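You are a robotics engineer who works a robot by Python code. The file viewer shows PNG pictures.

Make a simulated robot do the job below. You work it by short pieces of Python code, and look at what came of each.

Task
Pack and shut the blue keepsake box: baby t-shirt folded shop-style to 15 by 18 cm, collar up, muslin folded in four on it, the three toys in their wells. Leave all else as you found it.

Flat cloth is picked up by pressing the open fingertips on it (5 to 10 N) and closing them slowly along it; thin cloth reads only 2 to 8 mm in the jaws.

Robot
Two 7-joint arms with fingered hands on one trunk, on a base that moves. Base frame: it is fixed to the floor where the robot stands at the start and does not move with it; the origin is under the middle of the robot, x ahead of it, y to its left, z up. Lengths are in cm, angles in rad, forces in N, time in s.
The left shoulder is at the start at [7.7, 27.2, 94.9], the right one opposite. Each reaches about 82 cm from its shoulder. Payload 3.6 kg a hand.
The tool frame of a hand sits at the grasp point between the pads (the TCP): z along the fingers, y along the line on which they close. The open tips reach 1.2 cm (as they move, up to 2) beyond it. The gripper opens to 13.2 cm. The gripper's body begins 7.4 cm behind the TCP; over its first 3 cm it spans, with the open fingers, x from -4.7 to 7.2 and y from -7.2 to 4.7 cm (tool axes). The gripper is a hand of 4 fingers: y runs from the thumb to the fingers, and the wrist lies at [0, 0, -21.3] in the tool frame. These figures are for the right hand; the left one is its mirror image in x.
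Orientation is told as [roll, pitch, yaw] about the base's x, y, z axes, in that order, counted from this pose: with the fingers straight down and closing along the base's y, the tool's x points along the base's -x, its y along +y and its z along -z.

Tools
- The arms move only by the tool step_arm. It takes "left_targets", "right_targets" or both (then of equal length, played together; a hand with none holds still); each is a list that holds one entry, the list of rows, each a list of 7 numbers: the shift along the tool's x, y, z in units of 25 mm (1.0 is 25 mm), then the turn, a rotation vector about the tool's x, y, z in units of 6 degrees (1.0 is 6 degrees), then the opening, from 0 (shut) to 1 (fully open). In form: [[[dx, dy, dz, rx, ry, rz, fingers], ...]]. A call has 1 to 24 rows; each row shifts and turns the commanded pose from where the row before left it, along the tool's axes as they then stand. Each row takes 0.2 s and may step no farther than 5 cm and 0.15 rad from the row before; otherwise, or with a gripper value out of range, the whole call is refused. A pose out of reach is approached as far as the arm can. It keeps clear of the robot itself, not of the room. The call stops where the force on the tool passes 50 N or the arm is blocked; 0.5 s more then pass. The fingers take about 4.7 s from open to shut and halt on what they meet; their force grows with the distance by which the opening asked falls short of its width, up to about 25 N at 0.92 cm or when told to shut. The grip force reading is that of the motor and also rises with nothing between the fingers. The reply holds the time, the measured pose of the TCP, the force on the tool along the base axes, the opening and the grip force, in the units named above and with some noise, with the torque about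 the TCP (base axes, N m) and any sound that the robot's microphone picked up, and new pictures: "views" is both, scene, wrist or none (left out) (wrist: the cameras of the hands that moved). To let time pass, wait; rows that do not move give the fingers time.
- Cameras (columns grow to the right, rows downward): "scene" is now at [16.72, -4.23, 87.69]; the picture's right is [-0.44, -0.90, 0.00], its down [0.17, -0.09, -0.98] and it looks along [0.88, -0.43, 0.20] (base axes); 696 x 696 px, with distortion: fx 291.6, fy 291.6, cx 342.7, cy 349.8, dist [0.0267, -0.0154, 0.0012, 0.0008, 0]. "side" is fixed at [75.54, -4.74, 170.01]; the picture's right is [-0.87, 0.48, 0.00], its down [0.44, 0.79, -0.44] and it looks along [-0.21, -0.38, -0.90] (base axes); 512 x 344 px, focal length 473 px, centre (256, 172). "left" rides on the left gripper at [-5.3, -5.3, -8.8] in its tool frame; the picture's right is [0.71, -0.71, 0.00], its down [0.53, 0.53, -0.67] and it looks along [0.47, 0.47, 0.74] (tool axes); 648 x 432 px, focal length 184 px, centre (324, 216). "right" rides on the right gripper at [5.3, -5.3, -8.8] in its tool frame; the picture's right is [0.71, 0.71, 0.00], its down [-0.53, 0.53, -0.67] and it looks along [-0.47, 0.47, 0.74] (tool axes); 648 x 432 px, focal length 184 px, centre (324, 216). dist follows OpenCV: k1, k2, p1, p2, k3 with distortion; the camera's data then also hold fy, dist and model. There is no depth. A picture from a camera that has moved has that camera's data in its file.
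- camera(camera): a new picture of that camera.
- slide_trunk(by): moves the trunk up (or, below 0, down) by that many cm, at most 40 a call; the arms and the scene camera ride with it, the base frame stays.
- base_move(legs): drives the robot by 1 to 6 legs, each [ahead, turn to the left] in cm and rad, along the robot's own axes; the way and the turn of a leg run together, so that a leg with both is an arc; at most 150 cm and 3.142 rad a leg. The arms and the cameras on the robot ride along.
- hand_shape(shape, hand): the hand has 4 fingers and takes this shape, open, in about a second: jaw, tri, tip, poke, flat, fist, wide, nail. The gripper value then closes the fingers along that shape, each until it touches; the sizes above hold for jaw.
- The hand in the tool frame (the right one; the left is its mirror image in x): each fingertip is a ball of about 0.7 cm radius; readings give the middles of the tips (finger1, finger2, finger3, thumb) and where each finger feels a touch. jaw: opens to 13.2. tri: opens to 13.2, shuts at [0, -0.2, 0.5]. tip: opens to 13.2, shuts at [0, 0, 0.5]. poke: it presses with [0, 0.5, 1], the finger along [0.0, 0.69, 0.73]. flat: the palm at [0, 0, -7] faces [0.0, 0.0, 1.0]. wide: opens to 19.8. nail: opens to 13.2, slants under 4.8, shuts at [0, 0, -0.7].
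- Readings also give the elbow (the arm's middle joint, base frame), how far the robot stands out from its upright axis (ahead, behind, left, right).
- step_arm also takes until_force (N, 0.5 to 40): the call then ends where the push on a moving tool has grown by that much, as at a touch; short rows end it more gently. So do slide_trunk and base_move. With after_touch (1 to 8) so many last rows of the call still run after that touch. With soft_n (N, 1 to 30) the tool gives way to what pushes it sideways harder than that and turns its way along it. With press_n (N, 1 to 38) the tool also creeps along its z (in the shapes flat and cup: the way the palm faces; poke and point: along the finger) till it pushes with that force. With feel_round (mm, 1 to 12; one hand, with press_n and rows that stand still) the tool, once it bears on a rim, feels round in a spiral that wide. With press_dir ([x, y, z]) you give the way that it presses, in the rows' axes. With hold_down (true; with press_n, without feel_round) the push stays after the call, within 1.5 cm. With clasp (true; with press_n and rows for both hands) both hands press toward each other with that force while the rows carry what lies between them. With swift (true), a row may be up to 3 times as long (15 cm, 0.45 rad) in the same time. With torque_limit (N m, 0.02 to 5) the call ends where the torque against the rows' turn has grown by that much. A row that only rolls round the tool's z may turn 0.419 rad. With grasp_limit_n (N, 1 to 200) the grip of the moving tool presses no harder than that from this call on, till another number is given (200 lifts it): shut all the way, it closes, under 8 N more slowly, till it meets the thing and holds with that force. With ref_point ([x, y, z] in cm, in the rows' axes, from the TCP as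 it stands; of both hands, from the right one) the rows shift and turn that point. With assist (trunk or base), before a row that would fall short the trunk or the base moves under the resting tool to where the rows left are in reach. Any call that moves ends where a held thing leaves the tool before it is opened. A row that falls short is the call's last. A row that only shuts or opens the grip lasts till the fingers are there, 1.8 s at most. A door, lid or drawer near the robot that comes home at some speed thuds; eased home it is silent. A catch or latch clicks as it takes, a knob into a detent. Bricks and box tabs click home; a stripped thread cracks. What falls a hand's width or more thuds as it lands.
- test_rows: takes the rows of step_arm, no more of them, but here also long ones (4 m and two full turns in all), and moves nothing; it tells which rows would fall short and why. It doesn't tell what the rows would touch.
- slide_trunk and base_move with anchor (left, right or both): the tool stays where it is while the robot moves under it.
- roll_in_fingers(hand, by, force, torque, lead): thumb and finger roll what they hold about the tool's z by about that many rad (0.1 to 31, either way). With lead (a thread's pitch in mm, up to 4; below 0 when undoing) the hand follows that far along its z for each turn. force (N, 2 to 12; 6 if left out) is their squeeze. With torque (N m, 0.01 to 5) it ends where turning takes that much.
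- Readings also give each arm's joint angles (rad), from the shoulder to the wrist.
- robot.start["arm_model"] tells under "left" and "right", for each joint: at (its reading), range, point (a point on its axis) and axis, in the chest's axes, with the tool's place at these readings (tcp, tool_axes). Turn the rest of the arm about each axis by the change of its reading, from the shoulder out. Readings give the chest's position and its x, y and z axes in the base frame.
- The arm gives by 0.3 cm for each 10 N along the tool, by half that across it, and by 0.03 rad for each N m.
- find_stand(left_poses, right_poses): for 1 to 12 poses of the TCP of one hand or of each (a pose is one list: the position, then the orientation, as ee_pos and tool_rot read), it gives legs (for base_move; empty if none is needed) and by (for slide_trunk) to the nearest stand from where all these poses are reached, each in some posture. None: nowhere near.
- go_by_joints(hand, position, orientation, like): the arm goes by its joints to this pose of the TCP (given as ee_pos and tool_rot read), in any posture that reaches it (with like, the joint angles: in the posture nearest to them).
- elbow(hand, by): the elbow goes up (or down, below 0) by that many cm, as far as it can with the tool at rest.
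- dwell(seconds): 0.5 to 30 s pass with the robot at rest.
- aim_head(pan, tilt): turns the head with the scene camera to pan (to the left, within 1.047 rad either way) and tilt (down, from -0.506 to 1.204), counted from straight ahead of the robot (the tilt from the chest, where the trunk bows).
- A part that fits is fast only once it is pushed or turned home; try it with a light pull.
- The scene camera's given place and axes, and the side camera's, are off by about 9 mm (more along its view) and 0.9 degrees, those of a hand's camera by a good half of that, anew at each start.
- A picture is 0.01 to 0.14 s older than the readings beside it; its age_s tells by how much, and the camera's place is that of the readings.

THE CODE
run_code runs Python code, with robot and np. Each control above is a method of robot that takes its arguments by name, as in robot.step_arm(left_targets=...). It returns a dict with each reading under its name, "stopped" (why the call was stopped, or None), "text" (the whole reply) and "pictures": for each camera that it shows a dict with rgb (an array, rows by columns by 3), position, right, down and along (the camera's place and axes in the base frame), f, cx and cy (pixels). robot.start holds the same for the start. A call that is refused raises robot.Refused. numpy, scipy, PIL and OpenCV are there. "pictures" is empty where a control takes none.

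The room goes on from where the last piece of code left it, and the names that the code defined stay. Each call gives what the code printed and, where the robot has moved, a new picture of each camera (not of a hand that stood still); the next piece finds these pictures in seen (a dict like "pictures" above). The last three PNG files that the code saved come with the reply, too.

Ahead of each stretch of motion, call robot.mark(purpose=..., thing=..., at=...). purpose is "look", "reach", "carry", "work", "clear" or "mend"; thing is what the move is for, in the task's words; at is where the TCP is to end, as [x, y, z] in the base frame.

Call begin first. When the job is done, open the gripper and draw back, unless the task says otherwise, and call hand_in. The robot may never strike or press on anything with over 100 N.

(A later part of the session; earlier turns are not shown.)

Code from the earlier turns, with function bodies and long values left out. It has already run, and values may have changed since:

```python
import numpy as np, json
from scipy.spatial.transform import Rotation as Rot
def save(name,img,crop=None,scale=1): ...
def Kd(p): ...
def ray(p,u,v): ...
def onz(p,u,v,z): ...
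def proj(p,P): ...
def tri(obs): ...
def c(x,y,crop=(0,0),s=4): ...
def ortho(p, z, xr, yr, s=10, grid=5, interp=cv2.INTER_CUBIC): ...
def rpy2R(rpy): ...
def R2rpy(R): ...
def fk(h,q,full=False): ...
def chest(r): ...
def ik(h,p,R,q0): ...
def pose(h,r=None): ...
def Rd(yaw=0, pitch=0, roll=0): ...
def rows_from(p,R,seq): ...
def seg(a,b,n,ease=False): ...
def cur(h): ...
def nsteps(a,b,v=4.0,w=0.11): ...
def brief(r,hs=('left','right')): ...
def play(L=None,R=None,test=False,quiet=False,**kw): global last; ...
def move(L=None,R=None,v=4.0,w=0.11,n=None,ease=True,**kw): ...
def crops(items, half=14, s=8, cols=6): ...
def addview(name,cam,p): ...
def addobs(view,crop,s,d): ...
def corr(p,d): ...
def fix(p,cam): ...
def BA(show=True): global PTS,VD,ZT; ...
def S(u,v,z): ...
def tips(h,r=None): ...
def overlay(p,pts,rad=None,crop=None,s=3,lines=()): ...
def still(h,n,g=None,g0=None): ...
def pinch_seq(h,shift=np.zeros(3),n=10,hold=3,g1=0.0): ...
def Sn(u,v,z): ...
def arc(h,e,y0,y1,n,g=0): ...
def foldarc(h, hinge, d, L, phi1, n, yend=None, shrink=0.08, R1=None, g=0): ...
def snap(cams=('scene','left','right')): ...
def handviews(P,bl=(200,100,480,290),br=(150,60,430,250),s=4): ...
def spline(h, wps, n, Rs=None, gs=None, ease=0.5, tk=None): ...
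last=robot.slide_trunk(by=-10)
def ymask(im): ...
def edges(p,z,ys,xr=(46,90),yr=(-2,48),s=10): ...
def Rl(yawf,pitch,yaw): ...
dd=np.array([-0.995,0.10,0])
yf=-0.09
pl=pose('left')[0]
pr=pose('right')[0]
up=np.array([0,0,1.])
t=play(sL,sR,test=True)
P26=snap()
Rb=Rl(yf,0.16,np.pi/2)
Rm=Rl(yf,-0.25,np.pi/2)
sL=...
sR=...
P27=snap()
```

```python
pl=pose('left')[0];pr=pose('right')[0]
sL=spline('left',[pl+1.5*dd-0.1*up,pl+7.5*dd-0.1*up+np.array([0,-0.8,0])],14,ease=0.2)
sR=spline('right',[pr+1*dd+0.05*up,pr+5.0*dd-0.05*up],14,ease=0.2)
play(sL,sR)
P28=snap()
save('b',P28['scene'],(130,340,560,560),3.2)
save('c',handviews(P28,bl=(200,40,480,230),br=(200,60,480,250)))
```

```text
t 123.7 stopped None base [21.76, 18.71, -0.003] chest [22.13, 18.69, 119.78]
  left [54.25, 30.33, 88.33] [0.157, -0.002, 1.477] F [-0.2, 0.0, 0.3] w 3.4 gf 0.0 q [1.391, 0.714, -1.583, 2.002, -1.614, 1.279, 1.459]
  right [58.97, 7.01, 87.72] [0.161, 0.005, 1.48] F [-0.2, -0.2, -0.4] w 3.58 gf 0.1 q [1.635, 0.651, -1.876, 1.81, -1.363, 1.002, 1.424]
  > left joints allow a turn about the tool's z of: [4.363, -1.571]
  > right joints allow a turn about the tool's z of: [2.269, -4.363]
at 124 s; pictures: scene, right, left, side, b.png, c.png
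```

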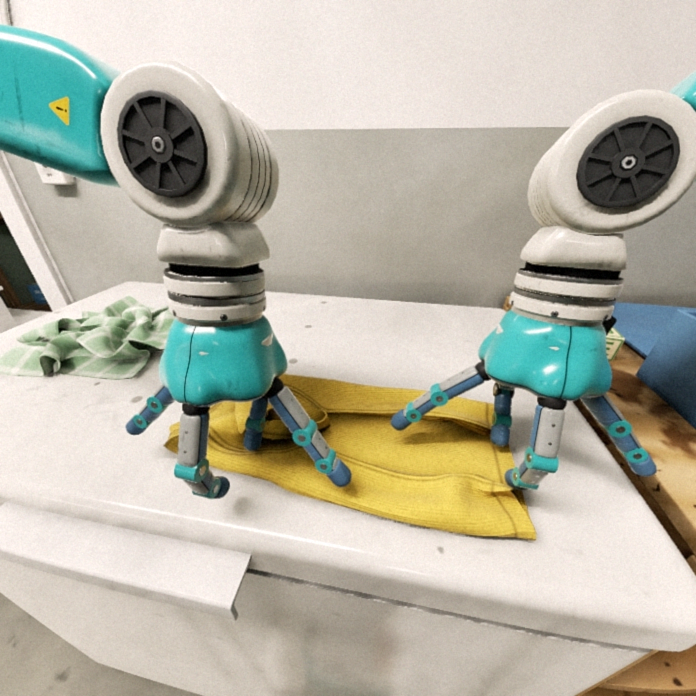

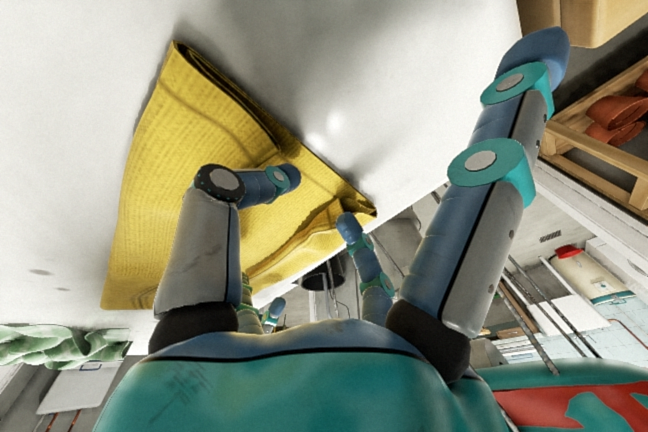

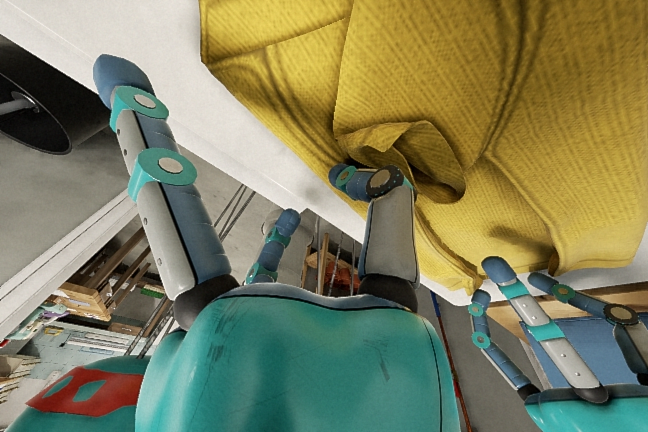

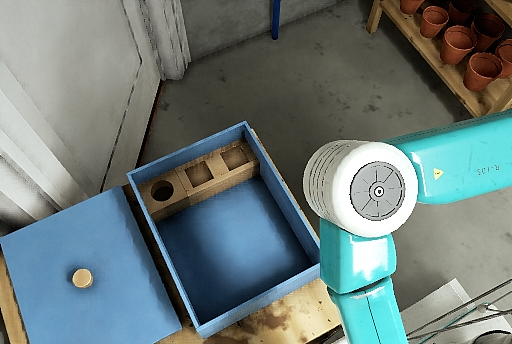

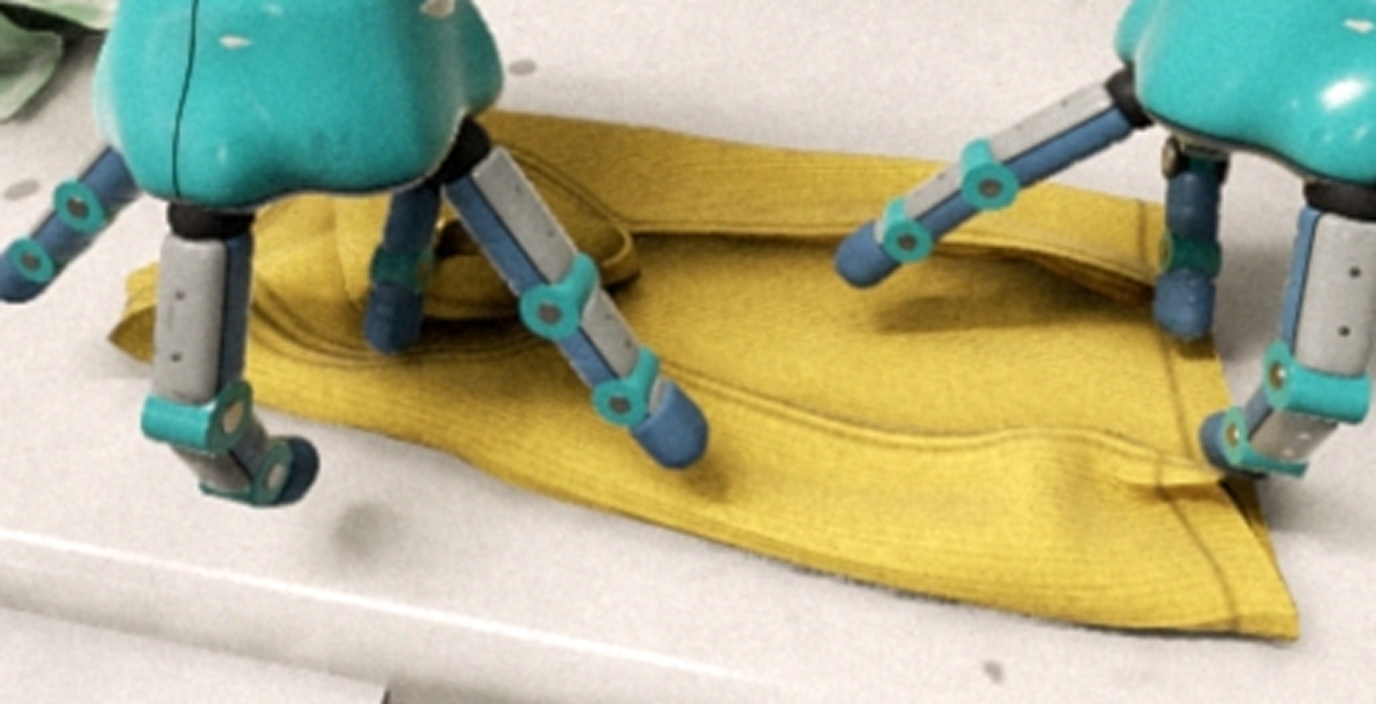

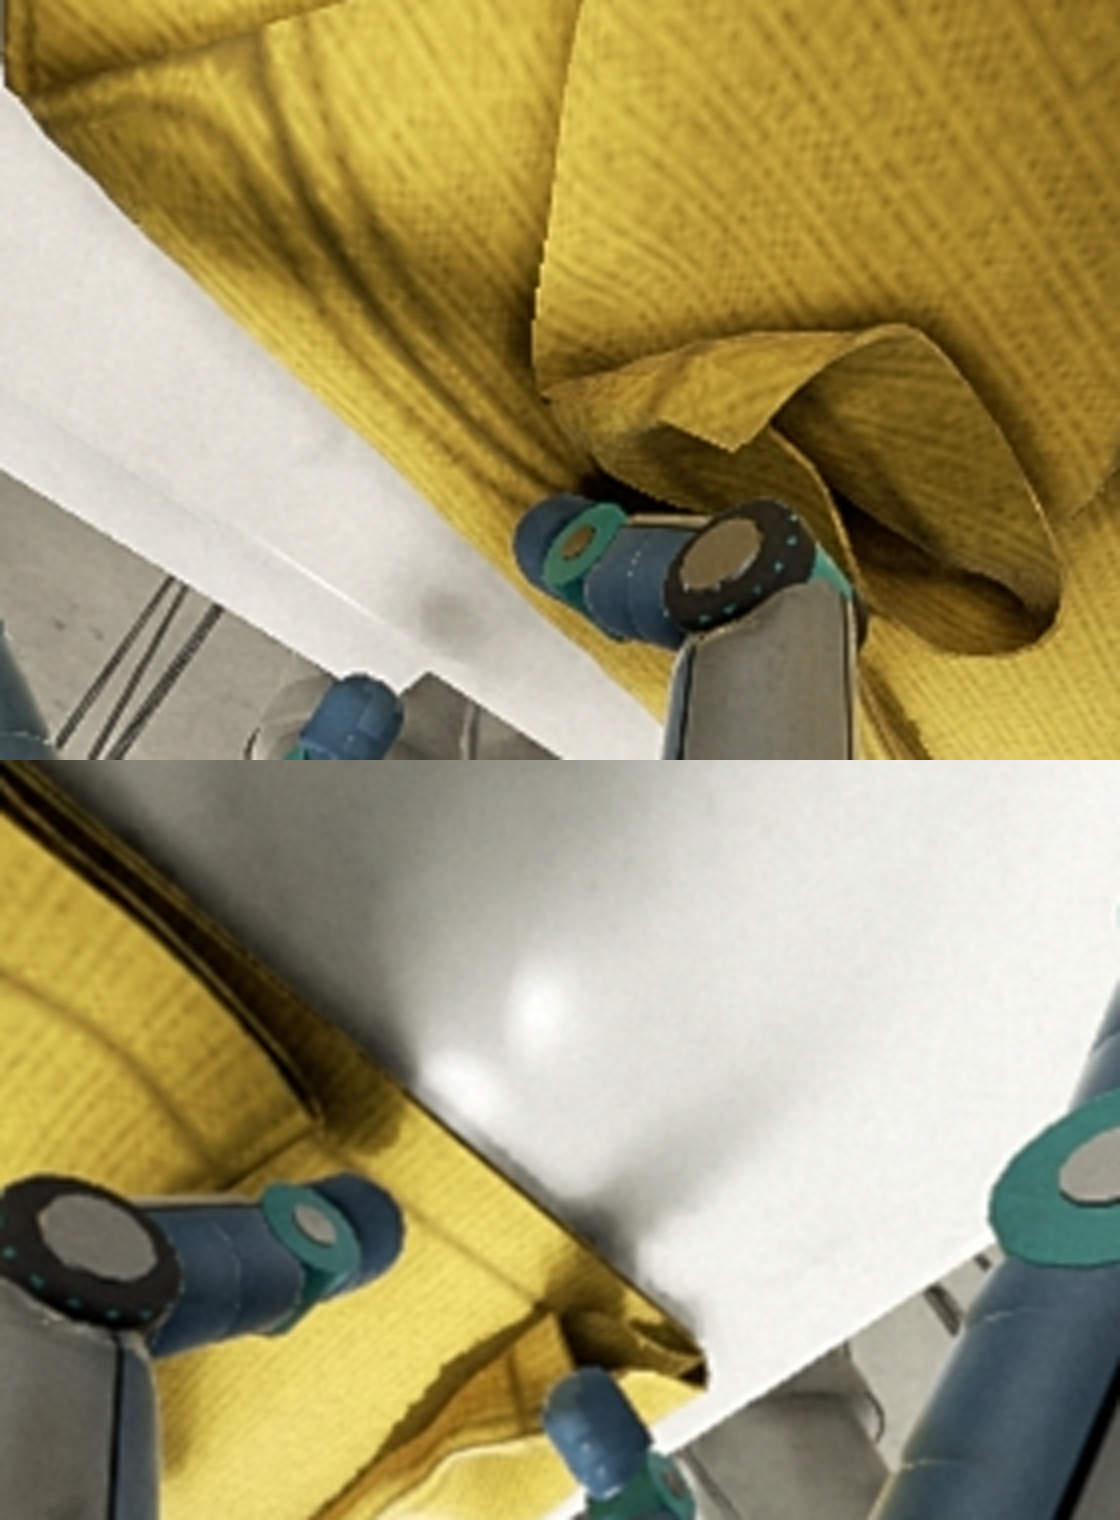

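```python
pl=pose('left')[0];pr=pose('right')[0]
sL=spline('left',[(55.3,29.8,91),(60.3,27.9,91),(61.4,27.6,88.3),(59.5,27.5,88.2),(54.8,27.6,88.15)],24,tk=[0.7,1.7,2.6,3.3,5],ease=0.15)
sR=spline('right',[pr+np.array([0.8,0,0.8]),pr+np.array([1,-1,5]),pr+np.array([1,-3,9])],24,tk=[1,3,5],ease=0.15)
play(sL,sR)
P29=snap()
save('b',P29['scene'],(130,340,560,560),3.2)
save('c',handviews(P29,bl=(200,40,480,230),br=(200,100,480,290)))
```

```text
t 129.6 stopped None base [21.76, 18.71, -0.003] chest [22.14, 18.67, 119.77]
  left [54.8, 27.63, 88.09] [0.157, -0.002, 1.477] F [0.1, -0.1, 0.3] w 3.4 gf 0.0 q [1.395, 0.628, -1.566, 1.927, -1.606, 1.297, 1.468]
  right [59.91, 3.92, 96.7] [0.162, 0.005, 1.478] F [-0.2, -0.2, -0.5] w 3.58 gf 0.0 q [1.759, 0.841, -1.789, 1.902, -1.22, 1.15, 1.33]
  > left joints allow a turn about the tool's z of: [4.363, -1.571]
  > right joints allow a turn about the tool's z of: [2.269, -4.363]
at 130 s; pictures: scene, right, left, side, b.png, c.png
```

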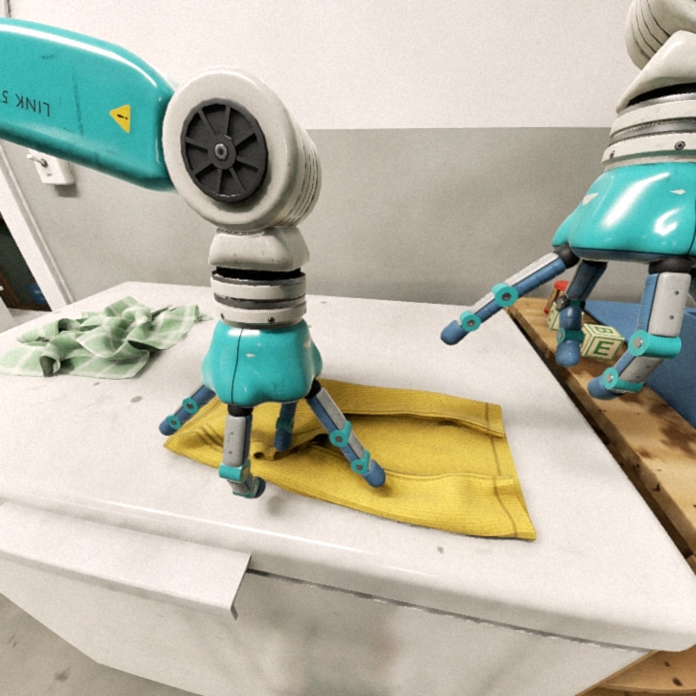

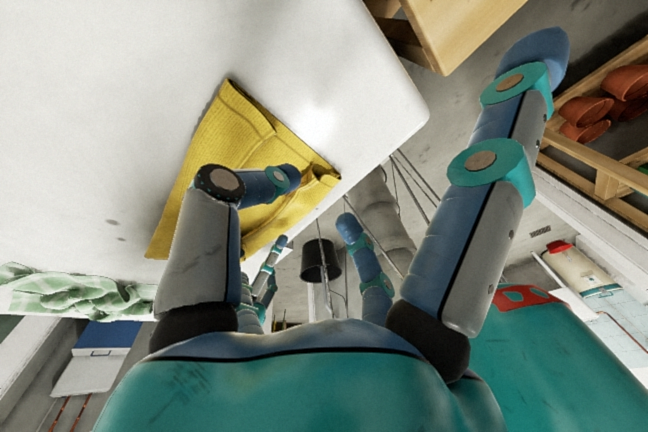

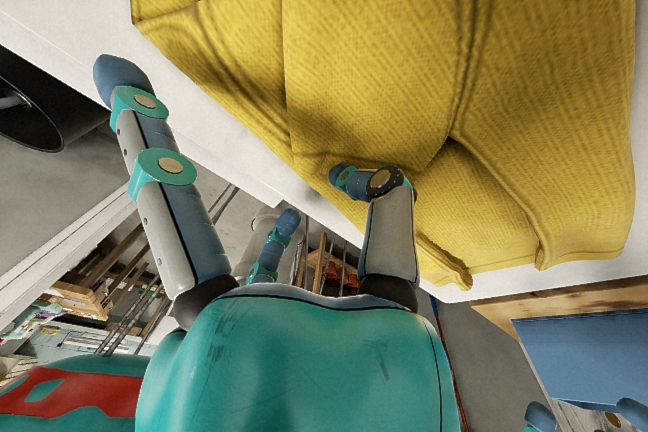

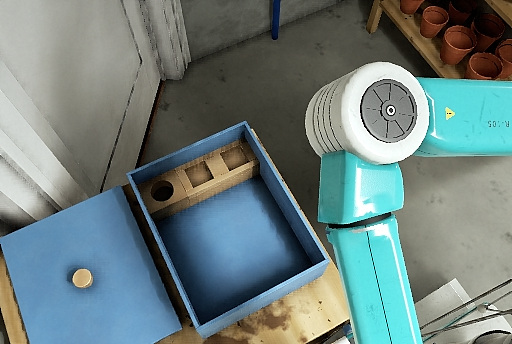

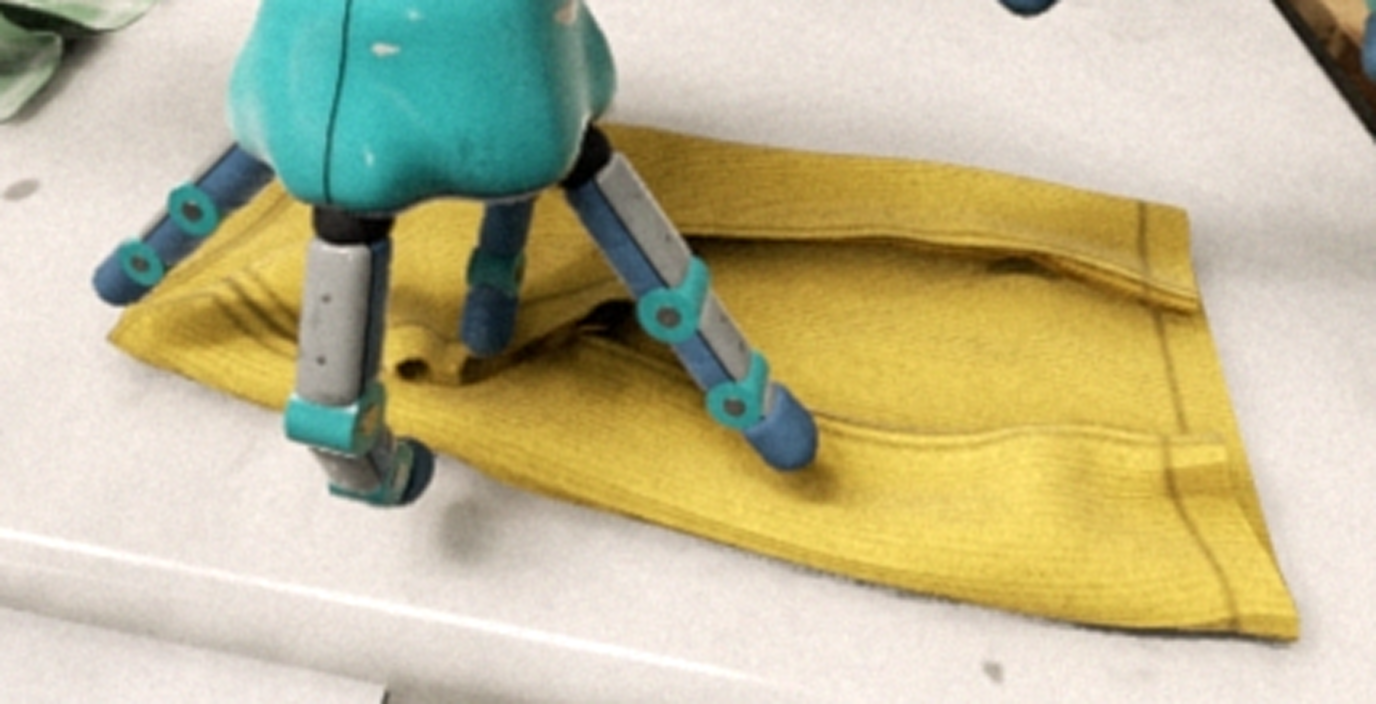

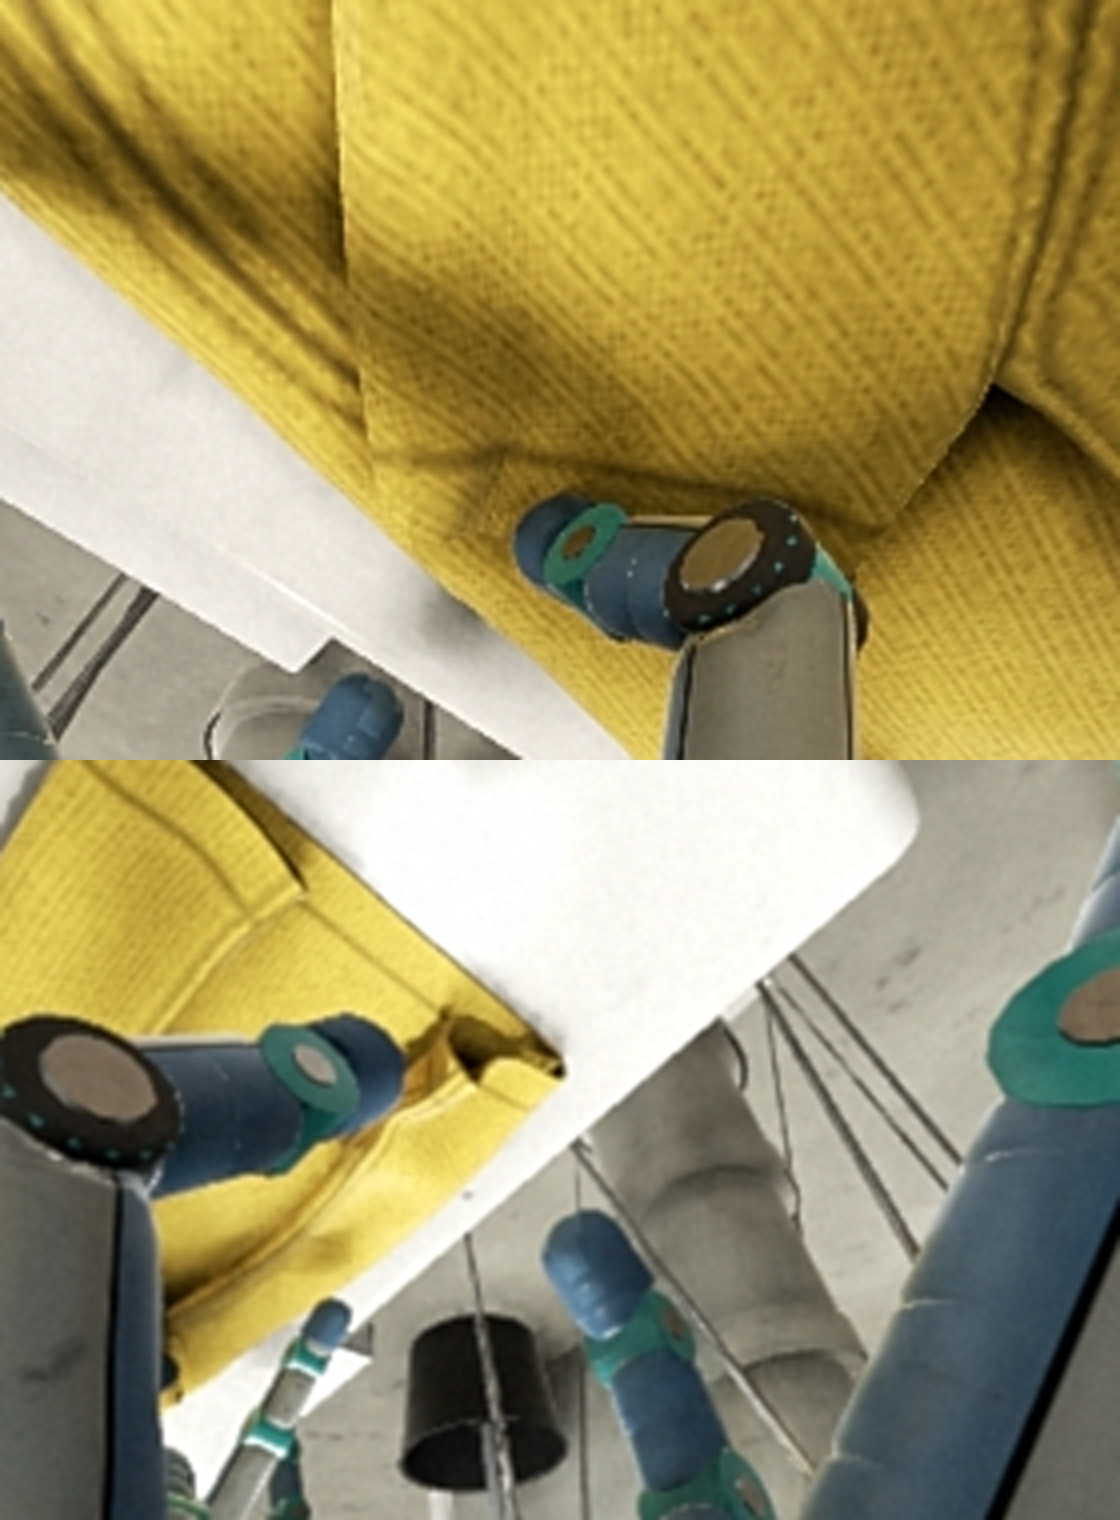

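```python
def Rz(a): return Rot.from_euler('z',a).as_matrix()
def Ry(a): return Rot.from_euler('y',a).as_matrix()
def Rx(a): return Rot.from_euler('x',a).as_matrix()
def tst(Lw,Rw):
    kw={}
    if Lw: kw['left_targets']=[rows_from(*pose('left'),Lw)]
    if Rw: kw['right_targets']=[rows_from(*pose('right'),Rw)]
    t=robot.test_rows(**kw); return '\n'.join(l for l in t['text'].split('\n') if 'fingertips' not in l)
for off,sp in ((0.2,0.0),(0.3,0.0),(0.2,0.06),(0.3,0.06),(-0.45,0.0),(-0.45,0.06)):
    RLg=Ry(sp)@Rd(off); RRg=Ry(-sp)@Rd(np.pi+off)
    Lw=[(np.array([60,32,94]),Rd(0.9),.2),(np.array([68.5,36.2,92]),RLg,.2),(np.array([68.5,36.2,92]),RLg,.2),(np.array([68.5,36.2,86.3]),RLg,.2)]
    Rw=[(np.array([58,8,96]),Rd(2.3),.2),(np.array([56,18,94]),RRg,.2),(np.array([56.5,37,92]),RRg,.2),(np.array([56.5,37,86.3]),RRg,.2)]
    print(off,sp,tst(Lw,Rw))
save('a',ortho(fix(P29['right'],'right'),85.6,(46,76),(-2,48),24))
```

```text
0.2 0.0 right hand would fall short: row 3, 4 (row 3: the arm would meet the robot's body; short by 6.0 cm and 0.0 rad; no clear posture reaches the last pose from here; with assist the robot looks for a place from which the rows are in reach)
0.3 0.0 right hand would fall short: row 3, 4 (row 3: the arm would meet the robot's body; short by 6.0 cm and 0.0 rad; no clear posture reaches the last pose from here; with assist the robot looks for a place from which the rows are in reach)
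0.2 0.06 right hand would fall short: row 3, 4 (row 3: the arm would meet the robot's body; short by 6.0 cm and 0.0 rad; no clear posture reaches the last pose from here; with assist the robot looks for a place from which the rows are in reach)
0.3 0.06 right hand would fall short: row 3, 4 (row 3: the arm would meet the robot's body; short by 6.0 cm and 0.0 rad; no clear posture reaches the last pose from here; with assist the robot looks for a place from which the rows are in reach)
-0.45 0.0 left hand would fall short: row 4 (row 4: the arm would meet the other arm; short by 1.1 cm and 0.0 rad; another posture of the arm reaches the last pose; with assist the robot looks for a place from which the rows are in reach)
right hand would fall short: row 3, 4 (row 3: the arm would meet the robot's body; short by 6.0 cm and 0.0 rad; no clear posture reaches the last pose from here; with assist the robot looks for a place from which the rows are in reach)
-0.45 0.06 right hand would fall short: row 3, 4 (row 3: the arm would meet the robot's body; short by 4.8 cm and 0.0 rad; no clear posture reaches the last pose from here; with assist the robot looks for a place from which the rows are in reach)
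at 130 s; pictures: scene, side, a.png
```

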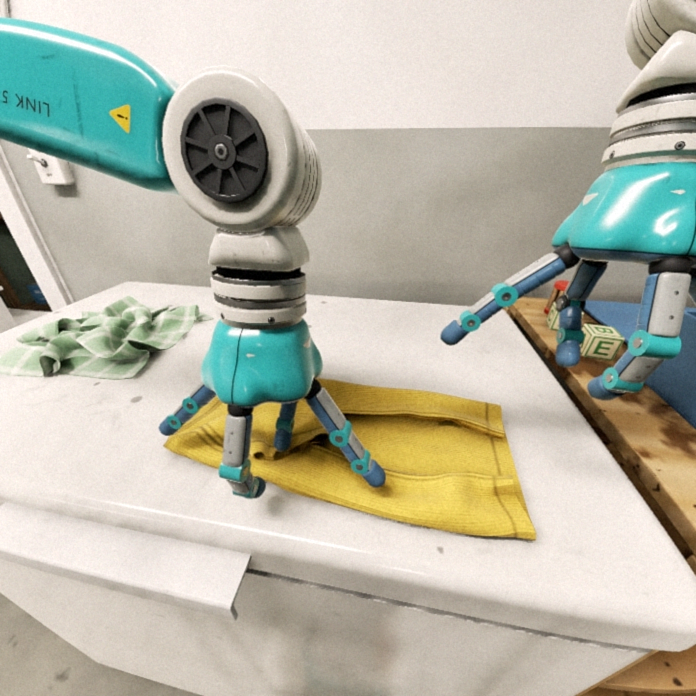

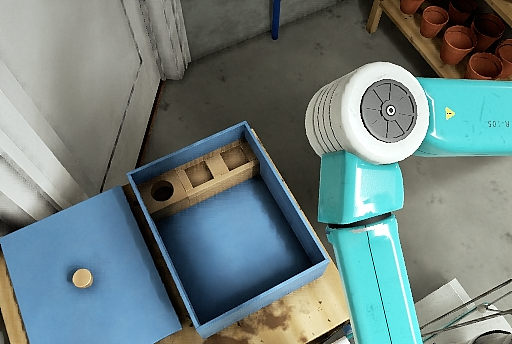

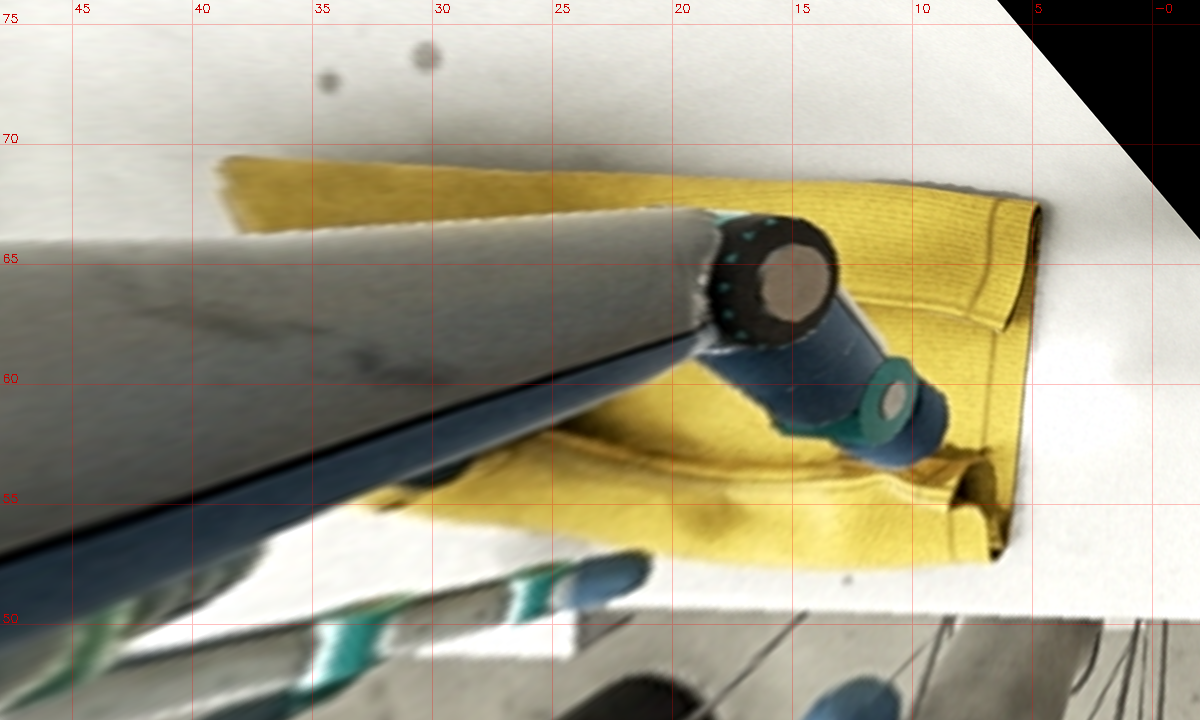

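```python
def A(*a): return np.array(a,float)
def short(t): 
    import re
    return re.sub(r'; with assist[^)]*','',t)
print('--- left near / right far, strip along y')
for y0,y1 in ((31,8),(29,7)):
  for pl_,pr_ in ((np.pi+.25,np.pi+.25),(np.pi-.25,np.pi-.25),(.25,np.pi+.25),(-.25,np.pi-.25)):
    RLg=Rd(pl_);RRg=Rd(pr_)
    Lw=[(A(55,36,96),Rd((pl_+1.48)/2),.2),(A(55,38,96),RLg,.2),(A(55,y0+.8,92),RLg,.2),(A(55,y0+.8,86.3),RLg,.2),(A(54.5,20,102),RLg,.2),(A(54,y1+.8,89),RLg,.2)]
    Rw=[(A(66,8,96),Rd(2.3),.2),(A(67,y0,92),RRg,.2),(A(67,y0,92),RRg,.2),(A(67,y0,86.3),RRg,.2),(A(66.5,19.2,102),RRg,.2),(A(66,y1,89),RRg,.2)]
    print(y0,y1,round(pl_,2),round(pr_,2),short(tst(Lw,Rw)))
print('--- strip along x')
for off in (0.25,-0.25):
    RLg=Rd(np.pi/2+off);RRg=Rd(np.pi/2+off)
    Lw=[(A(70,30,96),RLg,.2),(A(78,24.7,92),RLg,.2),(A(78,24.7,86.3),RLg,.2),(A(72,24.7,103),RLg,.2),(A(60,24.7,89),Ry(-.4)@RLg,.2)]
    Rw=[(A(70,6,96),RRg,.2),(A(78,12.7,92),RRg,.2),(A(78,12.7,86.3),RRg,.2),(A(72,12.7,103),RRg,.2),(A(60,12.7,89),Ry(-.4)@RRg,.2)]
    print(off,short(tst(Lw,Rw)))
```

```text
--- left near / right far, strip along y
31 8 3.39 3.39 left hand would fall short: row 2, 3, 4, 5, 6 (row 2: joint 3, 7 at its end (1 is at the shoulder); short by 0.2 cm and 0.07 rad; another posture of the arm reaches the last pose)
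right hand would fall short: row 2, 3, 4 (row 2: the arm would meet the robot's body; short by 2.0 cm and 0.087 rad; another posture of the arm reaches the last pose)
31 8 2.89 2.89 left hand would fall short: row 6 (row 6: the arm would meet the robot's body; short by 10.6 cm and 0.0 rad; another posture of the arm reaches the last pose)
right hand would fall short: row 2, 3, 4 (row 2: the arm would meet the robot's body; short by 2.0 cm and 0.052 rad; another posture of the arm reaches the last pose)
31 8 0.25 3.39 right hand would fall short: row 2, 3, 4 (row 2: the arm would meet the robot's body; short by 2.0 cm and 0.087 rad; another posture of the arm reaches the last pose)
31 8 -0.25 2.89 right hand would fall short: row 2, 3, 4 (row 2: the arm would meet the robot's body; short by 2.0 cm and 0.052 rad; another posture of the arm reaches the last pose)
29 7 3.39 3.39 left hand would fall short: row 2, 4, 5, 6 (row 2: joint 3, 7 at its end (1 is at the shoulder); short by 0.2 cm and 0.07 rad; another posture of the arm reaches the last pose)
right hand would fall short: row 4 (row 4: the arm would meet the robot's body; short by 1.0 cm and 0.0 rad; another posture of the arm reaches the last pose)
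29 7 2.89 2.89 left hand would fall short: row 5 (row 5: joint 6, 7 at its end (1 is at the shoulder); short by 3.2 cm and 0.0 rad; another posture of the arm reaches the last pose)
right hand would fall short: row 4 (row 4: the arm would meet the robot's body; short by 1.0 cm and 0.0 rad; another posture of the arm reaches the last pose)
29 7 0.25 3.39 right hand would fall short: row 4 (row 4: the arm would meet the robot's body; short by 1.0 cm and 0.0 rad; another posture of the arm reaches the last pose)
29 7 -0.25 2.89 right hand would fall short: row 4 (row 4: the arm would meet the robot's body; short by 1.0 cm and 0.0 rad; another posture of the arm reaches the last pose)
--- strip along x
0.25 every row is in reach
-0.25 every row is in reach
at 130 s; pictures: scene, side
```

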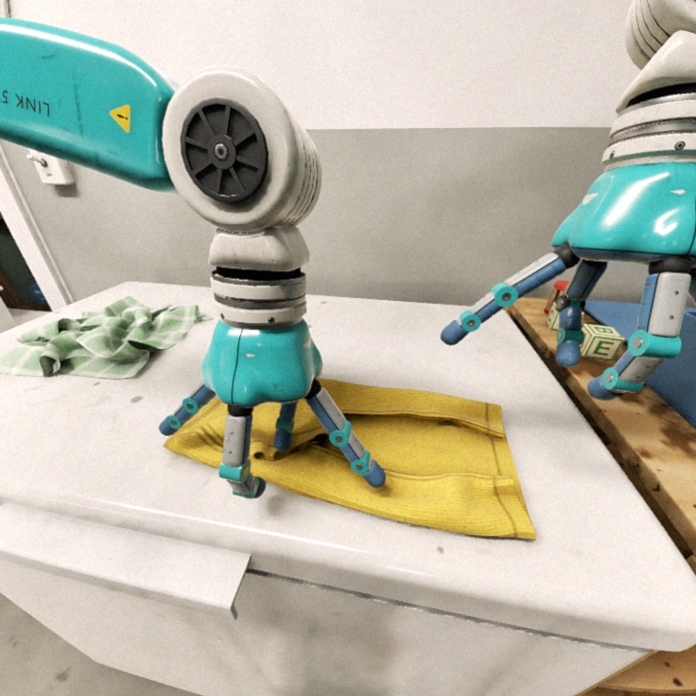

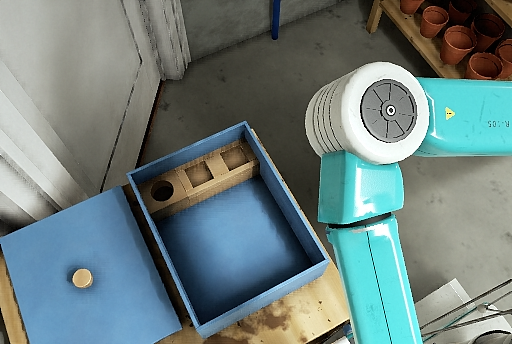

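```python
H0=A(60.1,5.4,0); al0=np.radians(5.3); H1=A(46.8,19.2,0); al1=np.radians(90)
def ax(al): return A(np.sin(al),np.cos(al),0)
uL,uR=27.3,9.3
def frame(t):
    al=al0+(al1-al0)*t; cen=(H0+17*ax(al0))*(1-t)+(H1+17*ax(al1))*t
    return cen-17*ax(al),al
def turnposes(t,zl,zr):
    Hh,al=frame(t)
    return (Hh+uL*ax(al)+zl*up,Rd(np.pi/2-al),0.62),(Hh+uR*ax(al)+zr*up,Rd(np.pi-al),0.5)
(aL,aR)=turnposes(0,87.2,86.7)
sL=spline('left',[A(55.5,28,90.5),aL[0]+3.3*up,aL[0]],20,Rs=[Rl(yf,0.1,np.pi/2),aL[1],aL[1]],gs=[.35,.62,.62],tk=[0.6,2,3],ease=0.2)
sR=spline('right',[A(60.5,9,94),aR[0]+3.0*up,aR[0]],20,Rs=[Rd(2.2),aR[1],aR[1]],gs=[.4,.5,.5],tk=[1,2.2,3],ease=0.1)
print(aL[0],aR[0])
T=[turnposes(t,86.4,86.1) for t in (0,.25,.5,.75,1)]
print(short(tst([sL[5],sL[12]]+[t[0] for t in T],[sR[5],sR[12]]+[t[1] for t in T])))
```

```text
[62.62 32.58 87.2 ] [60.96 14.66 86.7 ]
every row is in reach
at 130 s; pictures: scene, side
```

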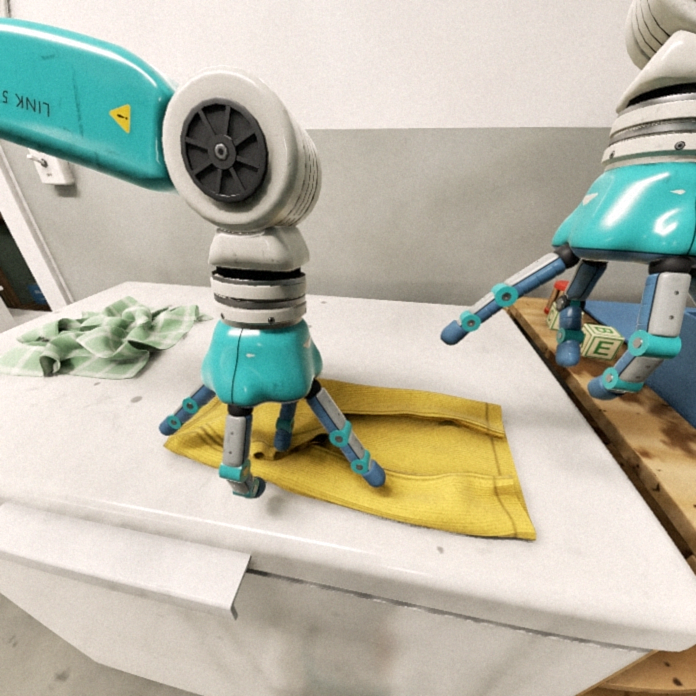

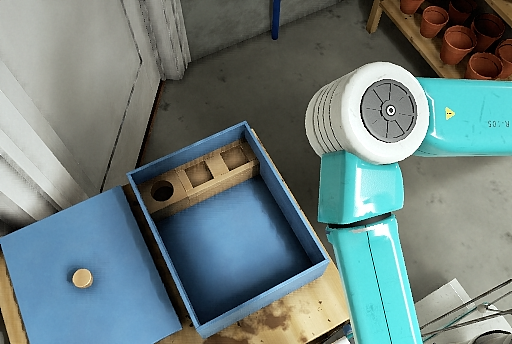

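```python
robot.mark(purpose="reach", thing="baby t-shirt, both ends", at=aL[0].tolist())
play(sL,sR)
play(still('left',8),still('right',8),press_n=3)
zl=pose('left')[0][2];zr=pose('right')[0][2]
n=24;T=[turnposes(0.4*k/n+0.6*(0.5-0.5*np.cos(np.pi*k/n)),zl,zr) for k in range(1,n+1)]
robot.mark(purpose="work", thing="baby t-shirt, turn it for the cross fold", at=T[-1][0][0].tolist())
play([t[0] for t in T],[t[1] for t in T],press_n=3)
P30=snap()
save('a',ortho(fix(P30['scene'],'scene'),85.6,(44,88),(-2,42),24))
save('b',np.hstack([ortho(fix(P30['left'],'left'),85.8,(44,88),(5,35),20),ortho(fix(P30['right'],'right'),85.6,(44,88),(5,35),20)]))
```

```text
t 133.9 stopped None base [21.76, 18.71, -0.003] chest [22.16, 18.67, 119.75]
  left [62.69, 32.56, 87.22] [0.004, -0.003, 1.482] F [0.0, 0.1, -0.1] w 8.12 gf 0.0 q [1.372, 0.754, -1.573, 1.84, -1.726, 1.237, 1.3]
  right [60.96, 14.69, 86.7] [-0.002, -0.002, 3.053] F [0.1, 0.1, -0.6] w 6.52 gf 0.0 q [1.607, 0.436, -1.784, 1.684, -1.566, 1.058, 0.061]
  > left joints allow a turn about the tool's z of: [4.189, -1.745]
  > right joints allow a turn about the tool's z of: [2.967, -2.967]
t 136.0 stopped None base [21.76, 18.71, -0.003] chest [22.11, 18.68, 119.75]
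  left [62.66, 32.58, 86.46] [0.002, -0.003, 1.482] F [-0.2, 0.3, 2.5] w 8.08 gf 0.1 q [1.358, 0.745, -1.581, 1.829, -1.74, 1.227, 1.299]
  right [60.97, 14.77, 86.12] [0.002, 0.0, 3.052] F [0.2, 0.0, 2.2] w 6.6 gf 0.0 q [1.597, 0.426, -1.791, 1.67, -1.574, 1.054, 0.061]
  > left_mean force: [0.09, 0.15, 0.84]
  > right_mean force: [0.15, 0.01, 1.26]
  > left joints allow a turn about the tool's z of: [4.189, -1.745]
  > right joints allow a turn about the tool's z of: [2.967, -2.967]
t 141.3 stopped None base [21.76, 18.71, -0.003] chest [22.12, 18.69, 119.75]
  left [74.01, 19.22, 86.4] [0.002, 0.0, -0.003] F [-0.1, 0.8, 2.6] w 5.76 gf 0.5 q [1.454, 0.178, -1.517, 0.894, -1.557, 1.292, -0.574]
  right [56.06, 19.2, 86.11] [0.0, 0.0, 1.571] F [-0.2, -0.3, 0.7] w 6.8 gf 1.0 q [1.58, 0.309, -1.73, 1.721, -1.649, 1.117, 1.73]
  > left joints allow a turn about the tool's z of: [2.443, -3.491]
  > right joints allow a turn about the tool's z of: [1.222, -4.712]
at 141 s; pictures: scene, right, left, side, a.png, b.png
```

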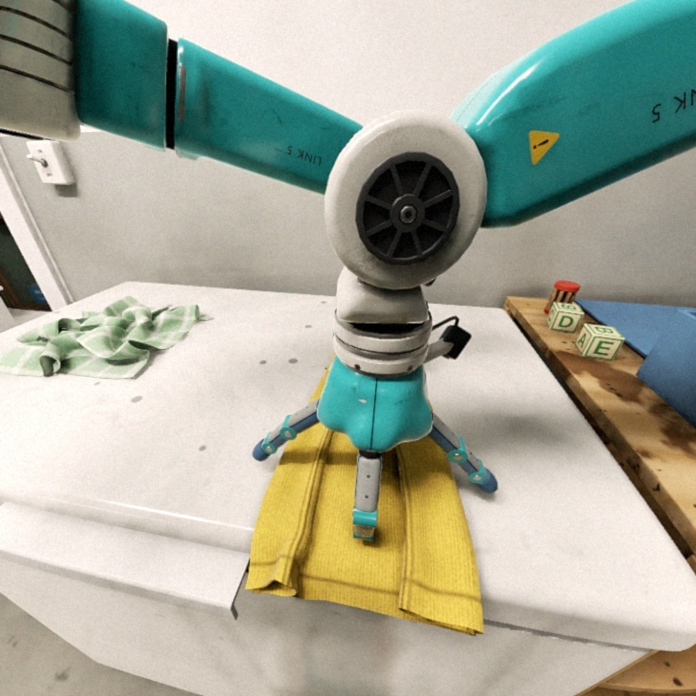

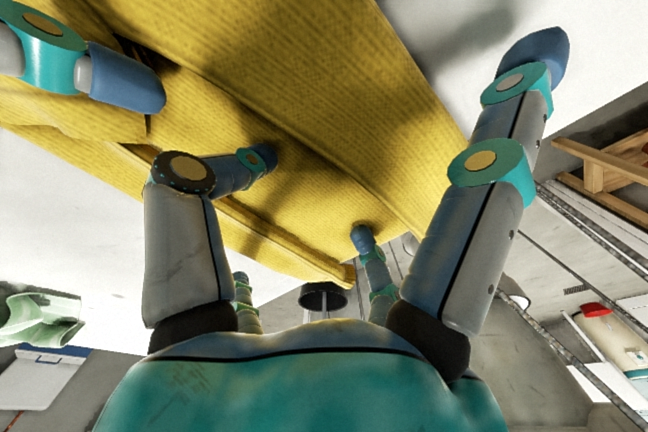

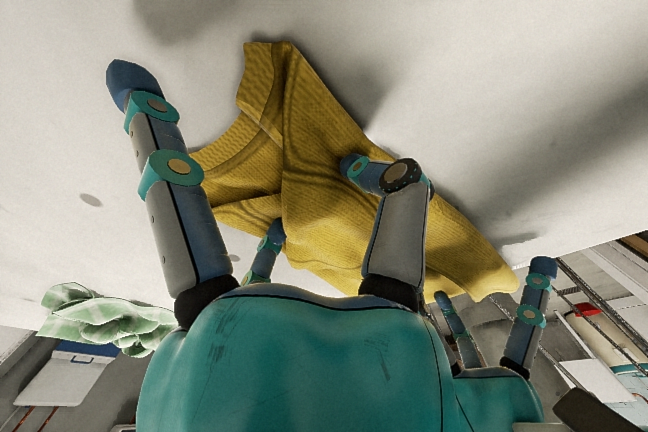

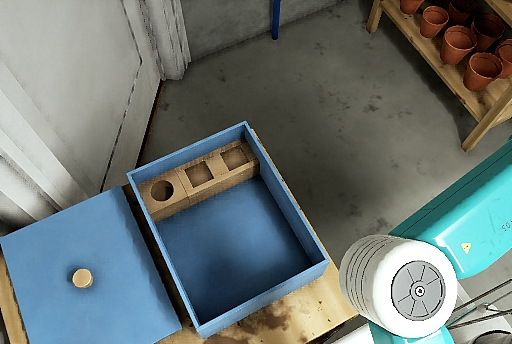

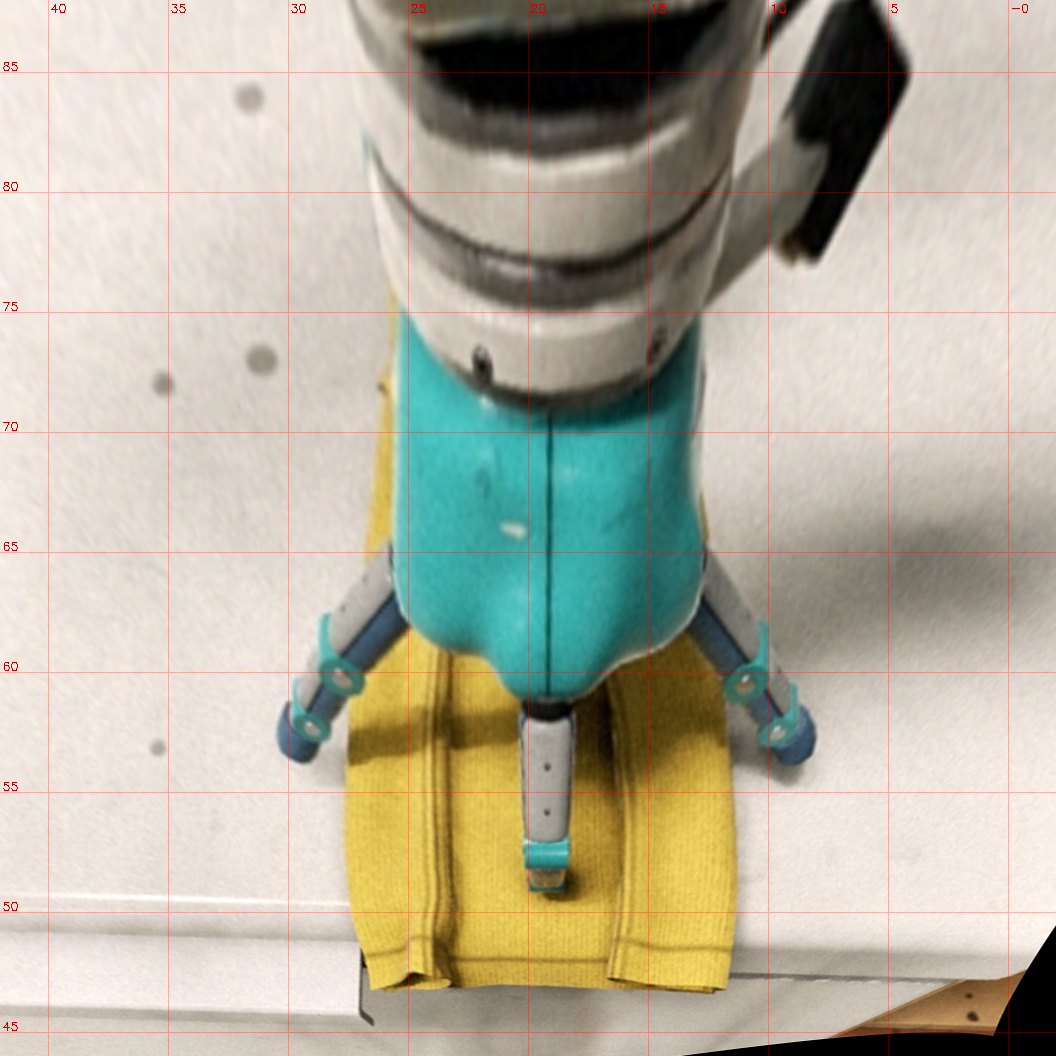

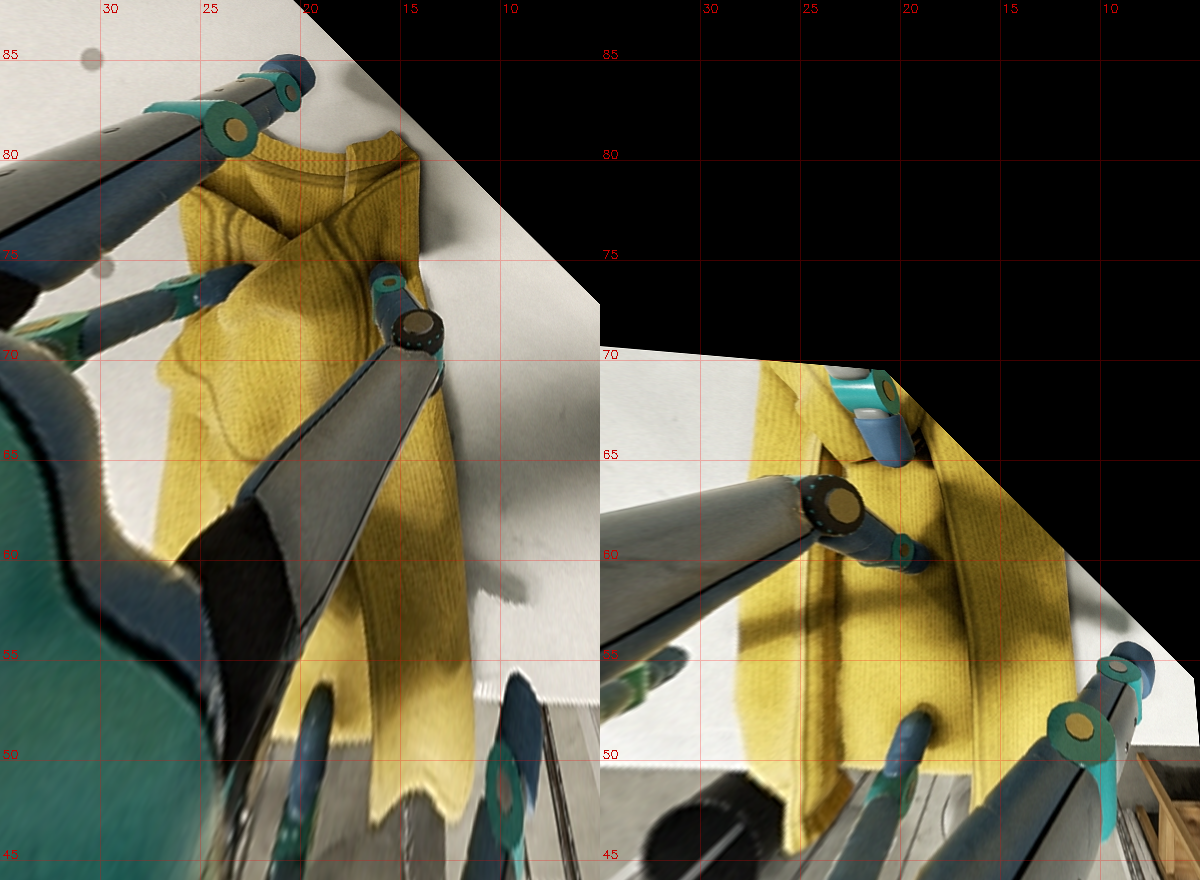

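```python
print(last['left_fingertips'],last['right_fingertips'])
print([l for l in last['text'].split('\n') if 'touch' in l or 'feel' in l])
robot.mark(purpose="mend", thing="baby t-shirt, spread the collar end", at=pose('left')[0].tolist())
play(still('left',7,0.66)+still('left',0),None,press_n=3)
print(last['left_fingertips'])
P31=snap()
save('b',ortho(fix(P31['left'],'left'),85.8,(58,88),(5,35),30))
```

```text
[[-9.46, -0.03, -0.7], [0.02, 3.61, 0.48], [9.14, 0.0, -0.65], [-0.12, -3.39, 0.52]] [[9.54, -0.03, -0.89], [0.03, 4.01, 0.39], [-9.53, -0.01, -0.9], [-0.01, -4.1, 0.42]]
[]
t 145.1 stopped None base [21.76, 18.71, -0.003] chest [22.12, 18.67, 119.75]
  left [74.01, 19.17, 86.36] [0.002, 0.0, -0.001] F [-0.2, -0.2, 2.0] w 5.72 gf 1.3 q [1.452, 0.178, -1.517, 0.894, -1.557, 1.29, -0.572]
  > left_mean force: [-0.33, 0.06, 2.32]
  > right_mean force: [0.3, -0.05, 1.87]
  > left joints allow a turn about the tool's z of: [2.443, -3.491]
[[-8.5, 0.02, -0.12], [0.06, 3.29, 0.34], [8.75, 0.01, -0.17], [0.02, -3.36, 0.42]]
at 145 s; pictures: scene, right, side, b.png
```

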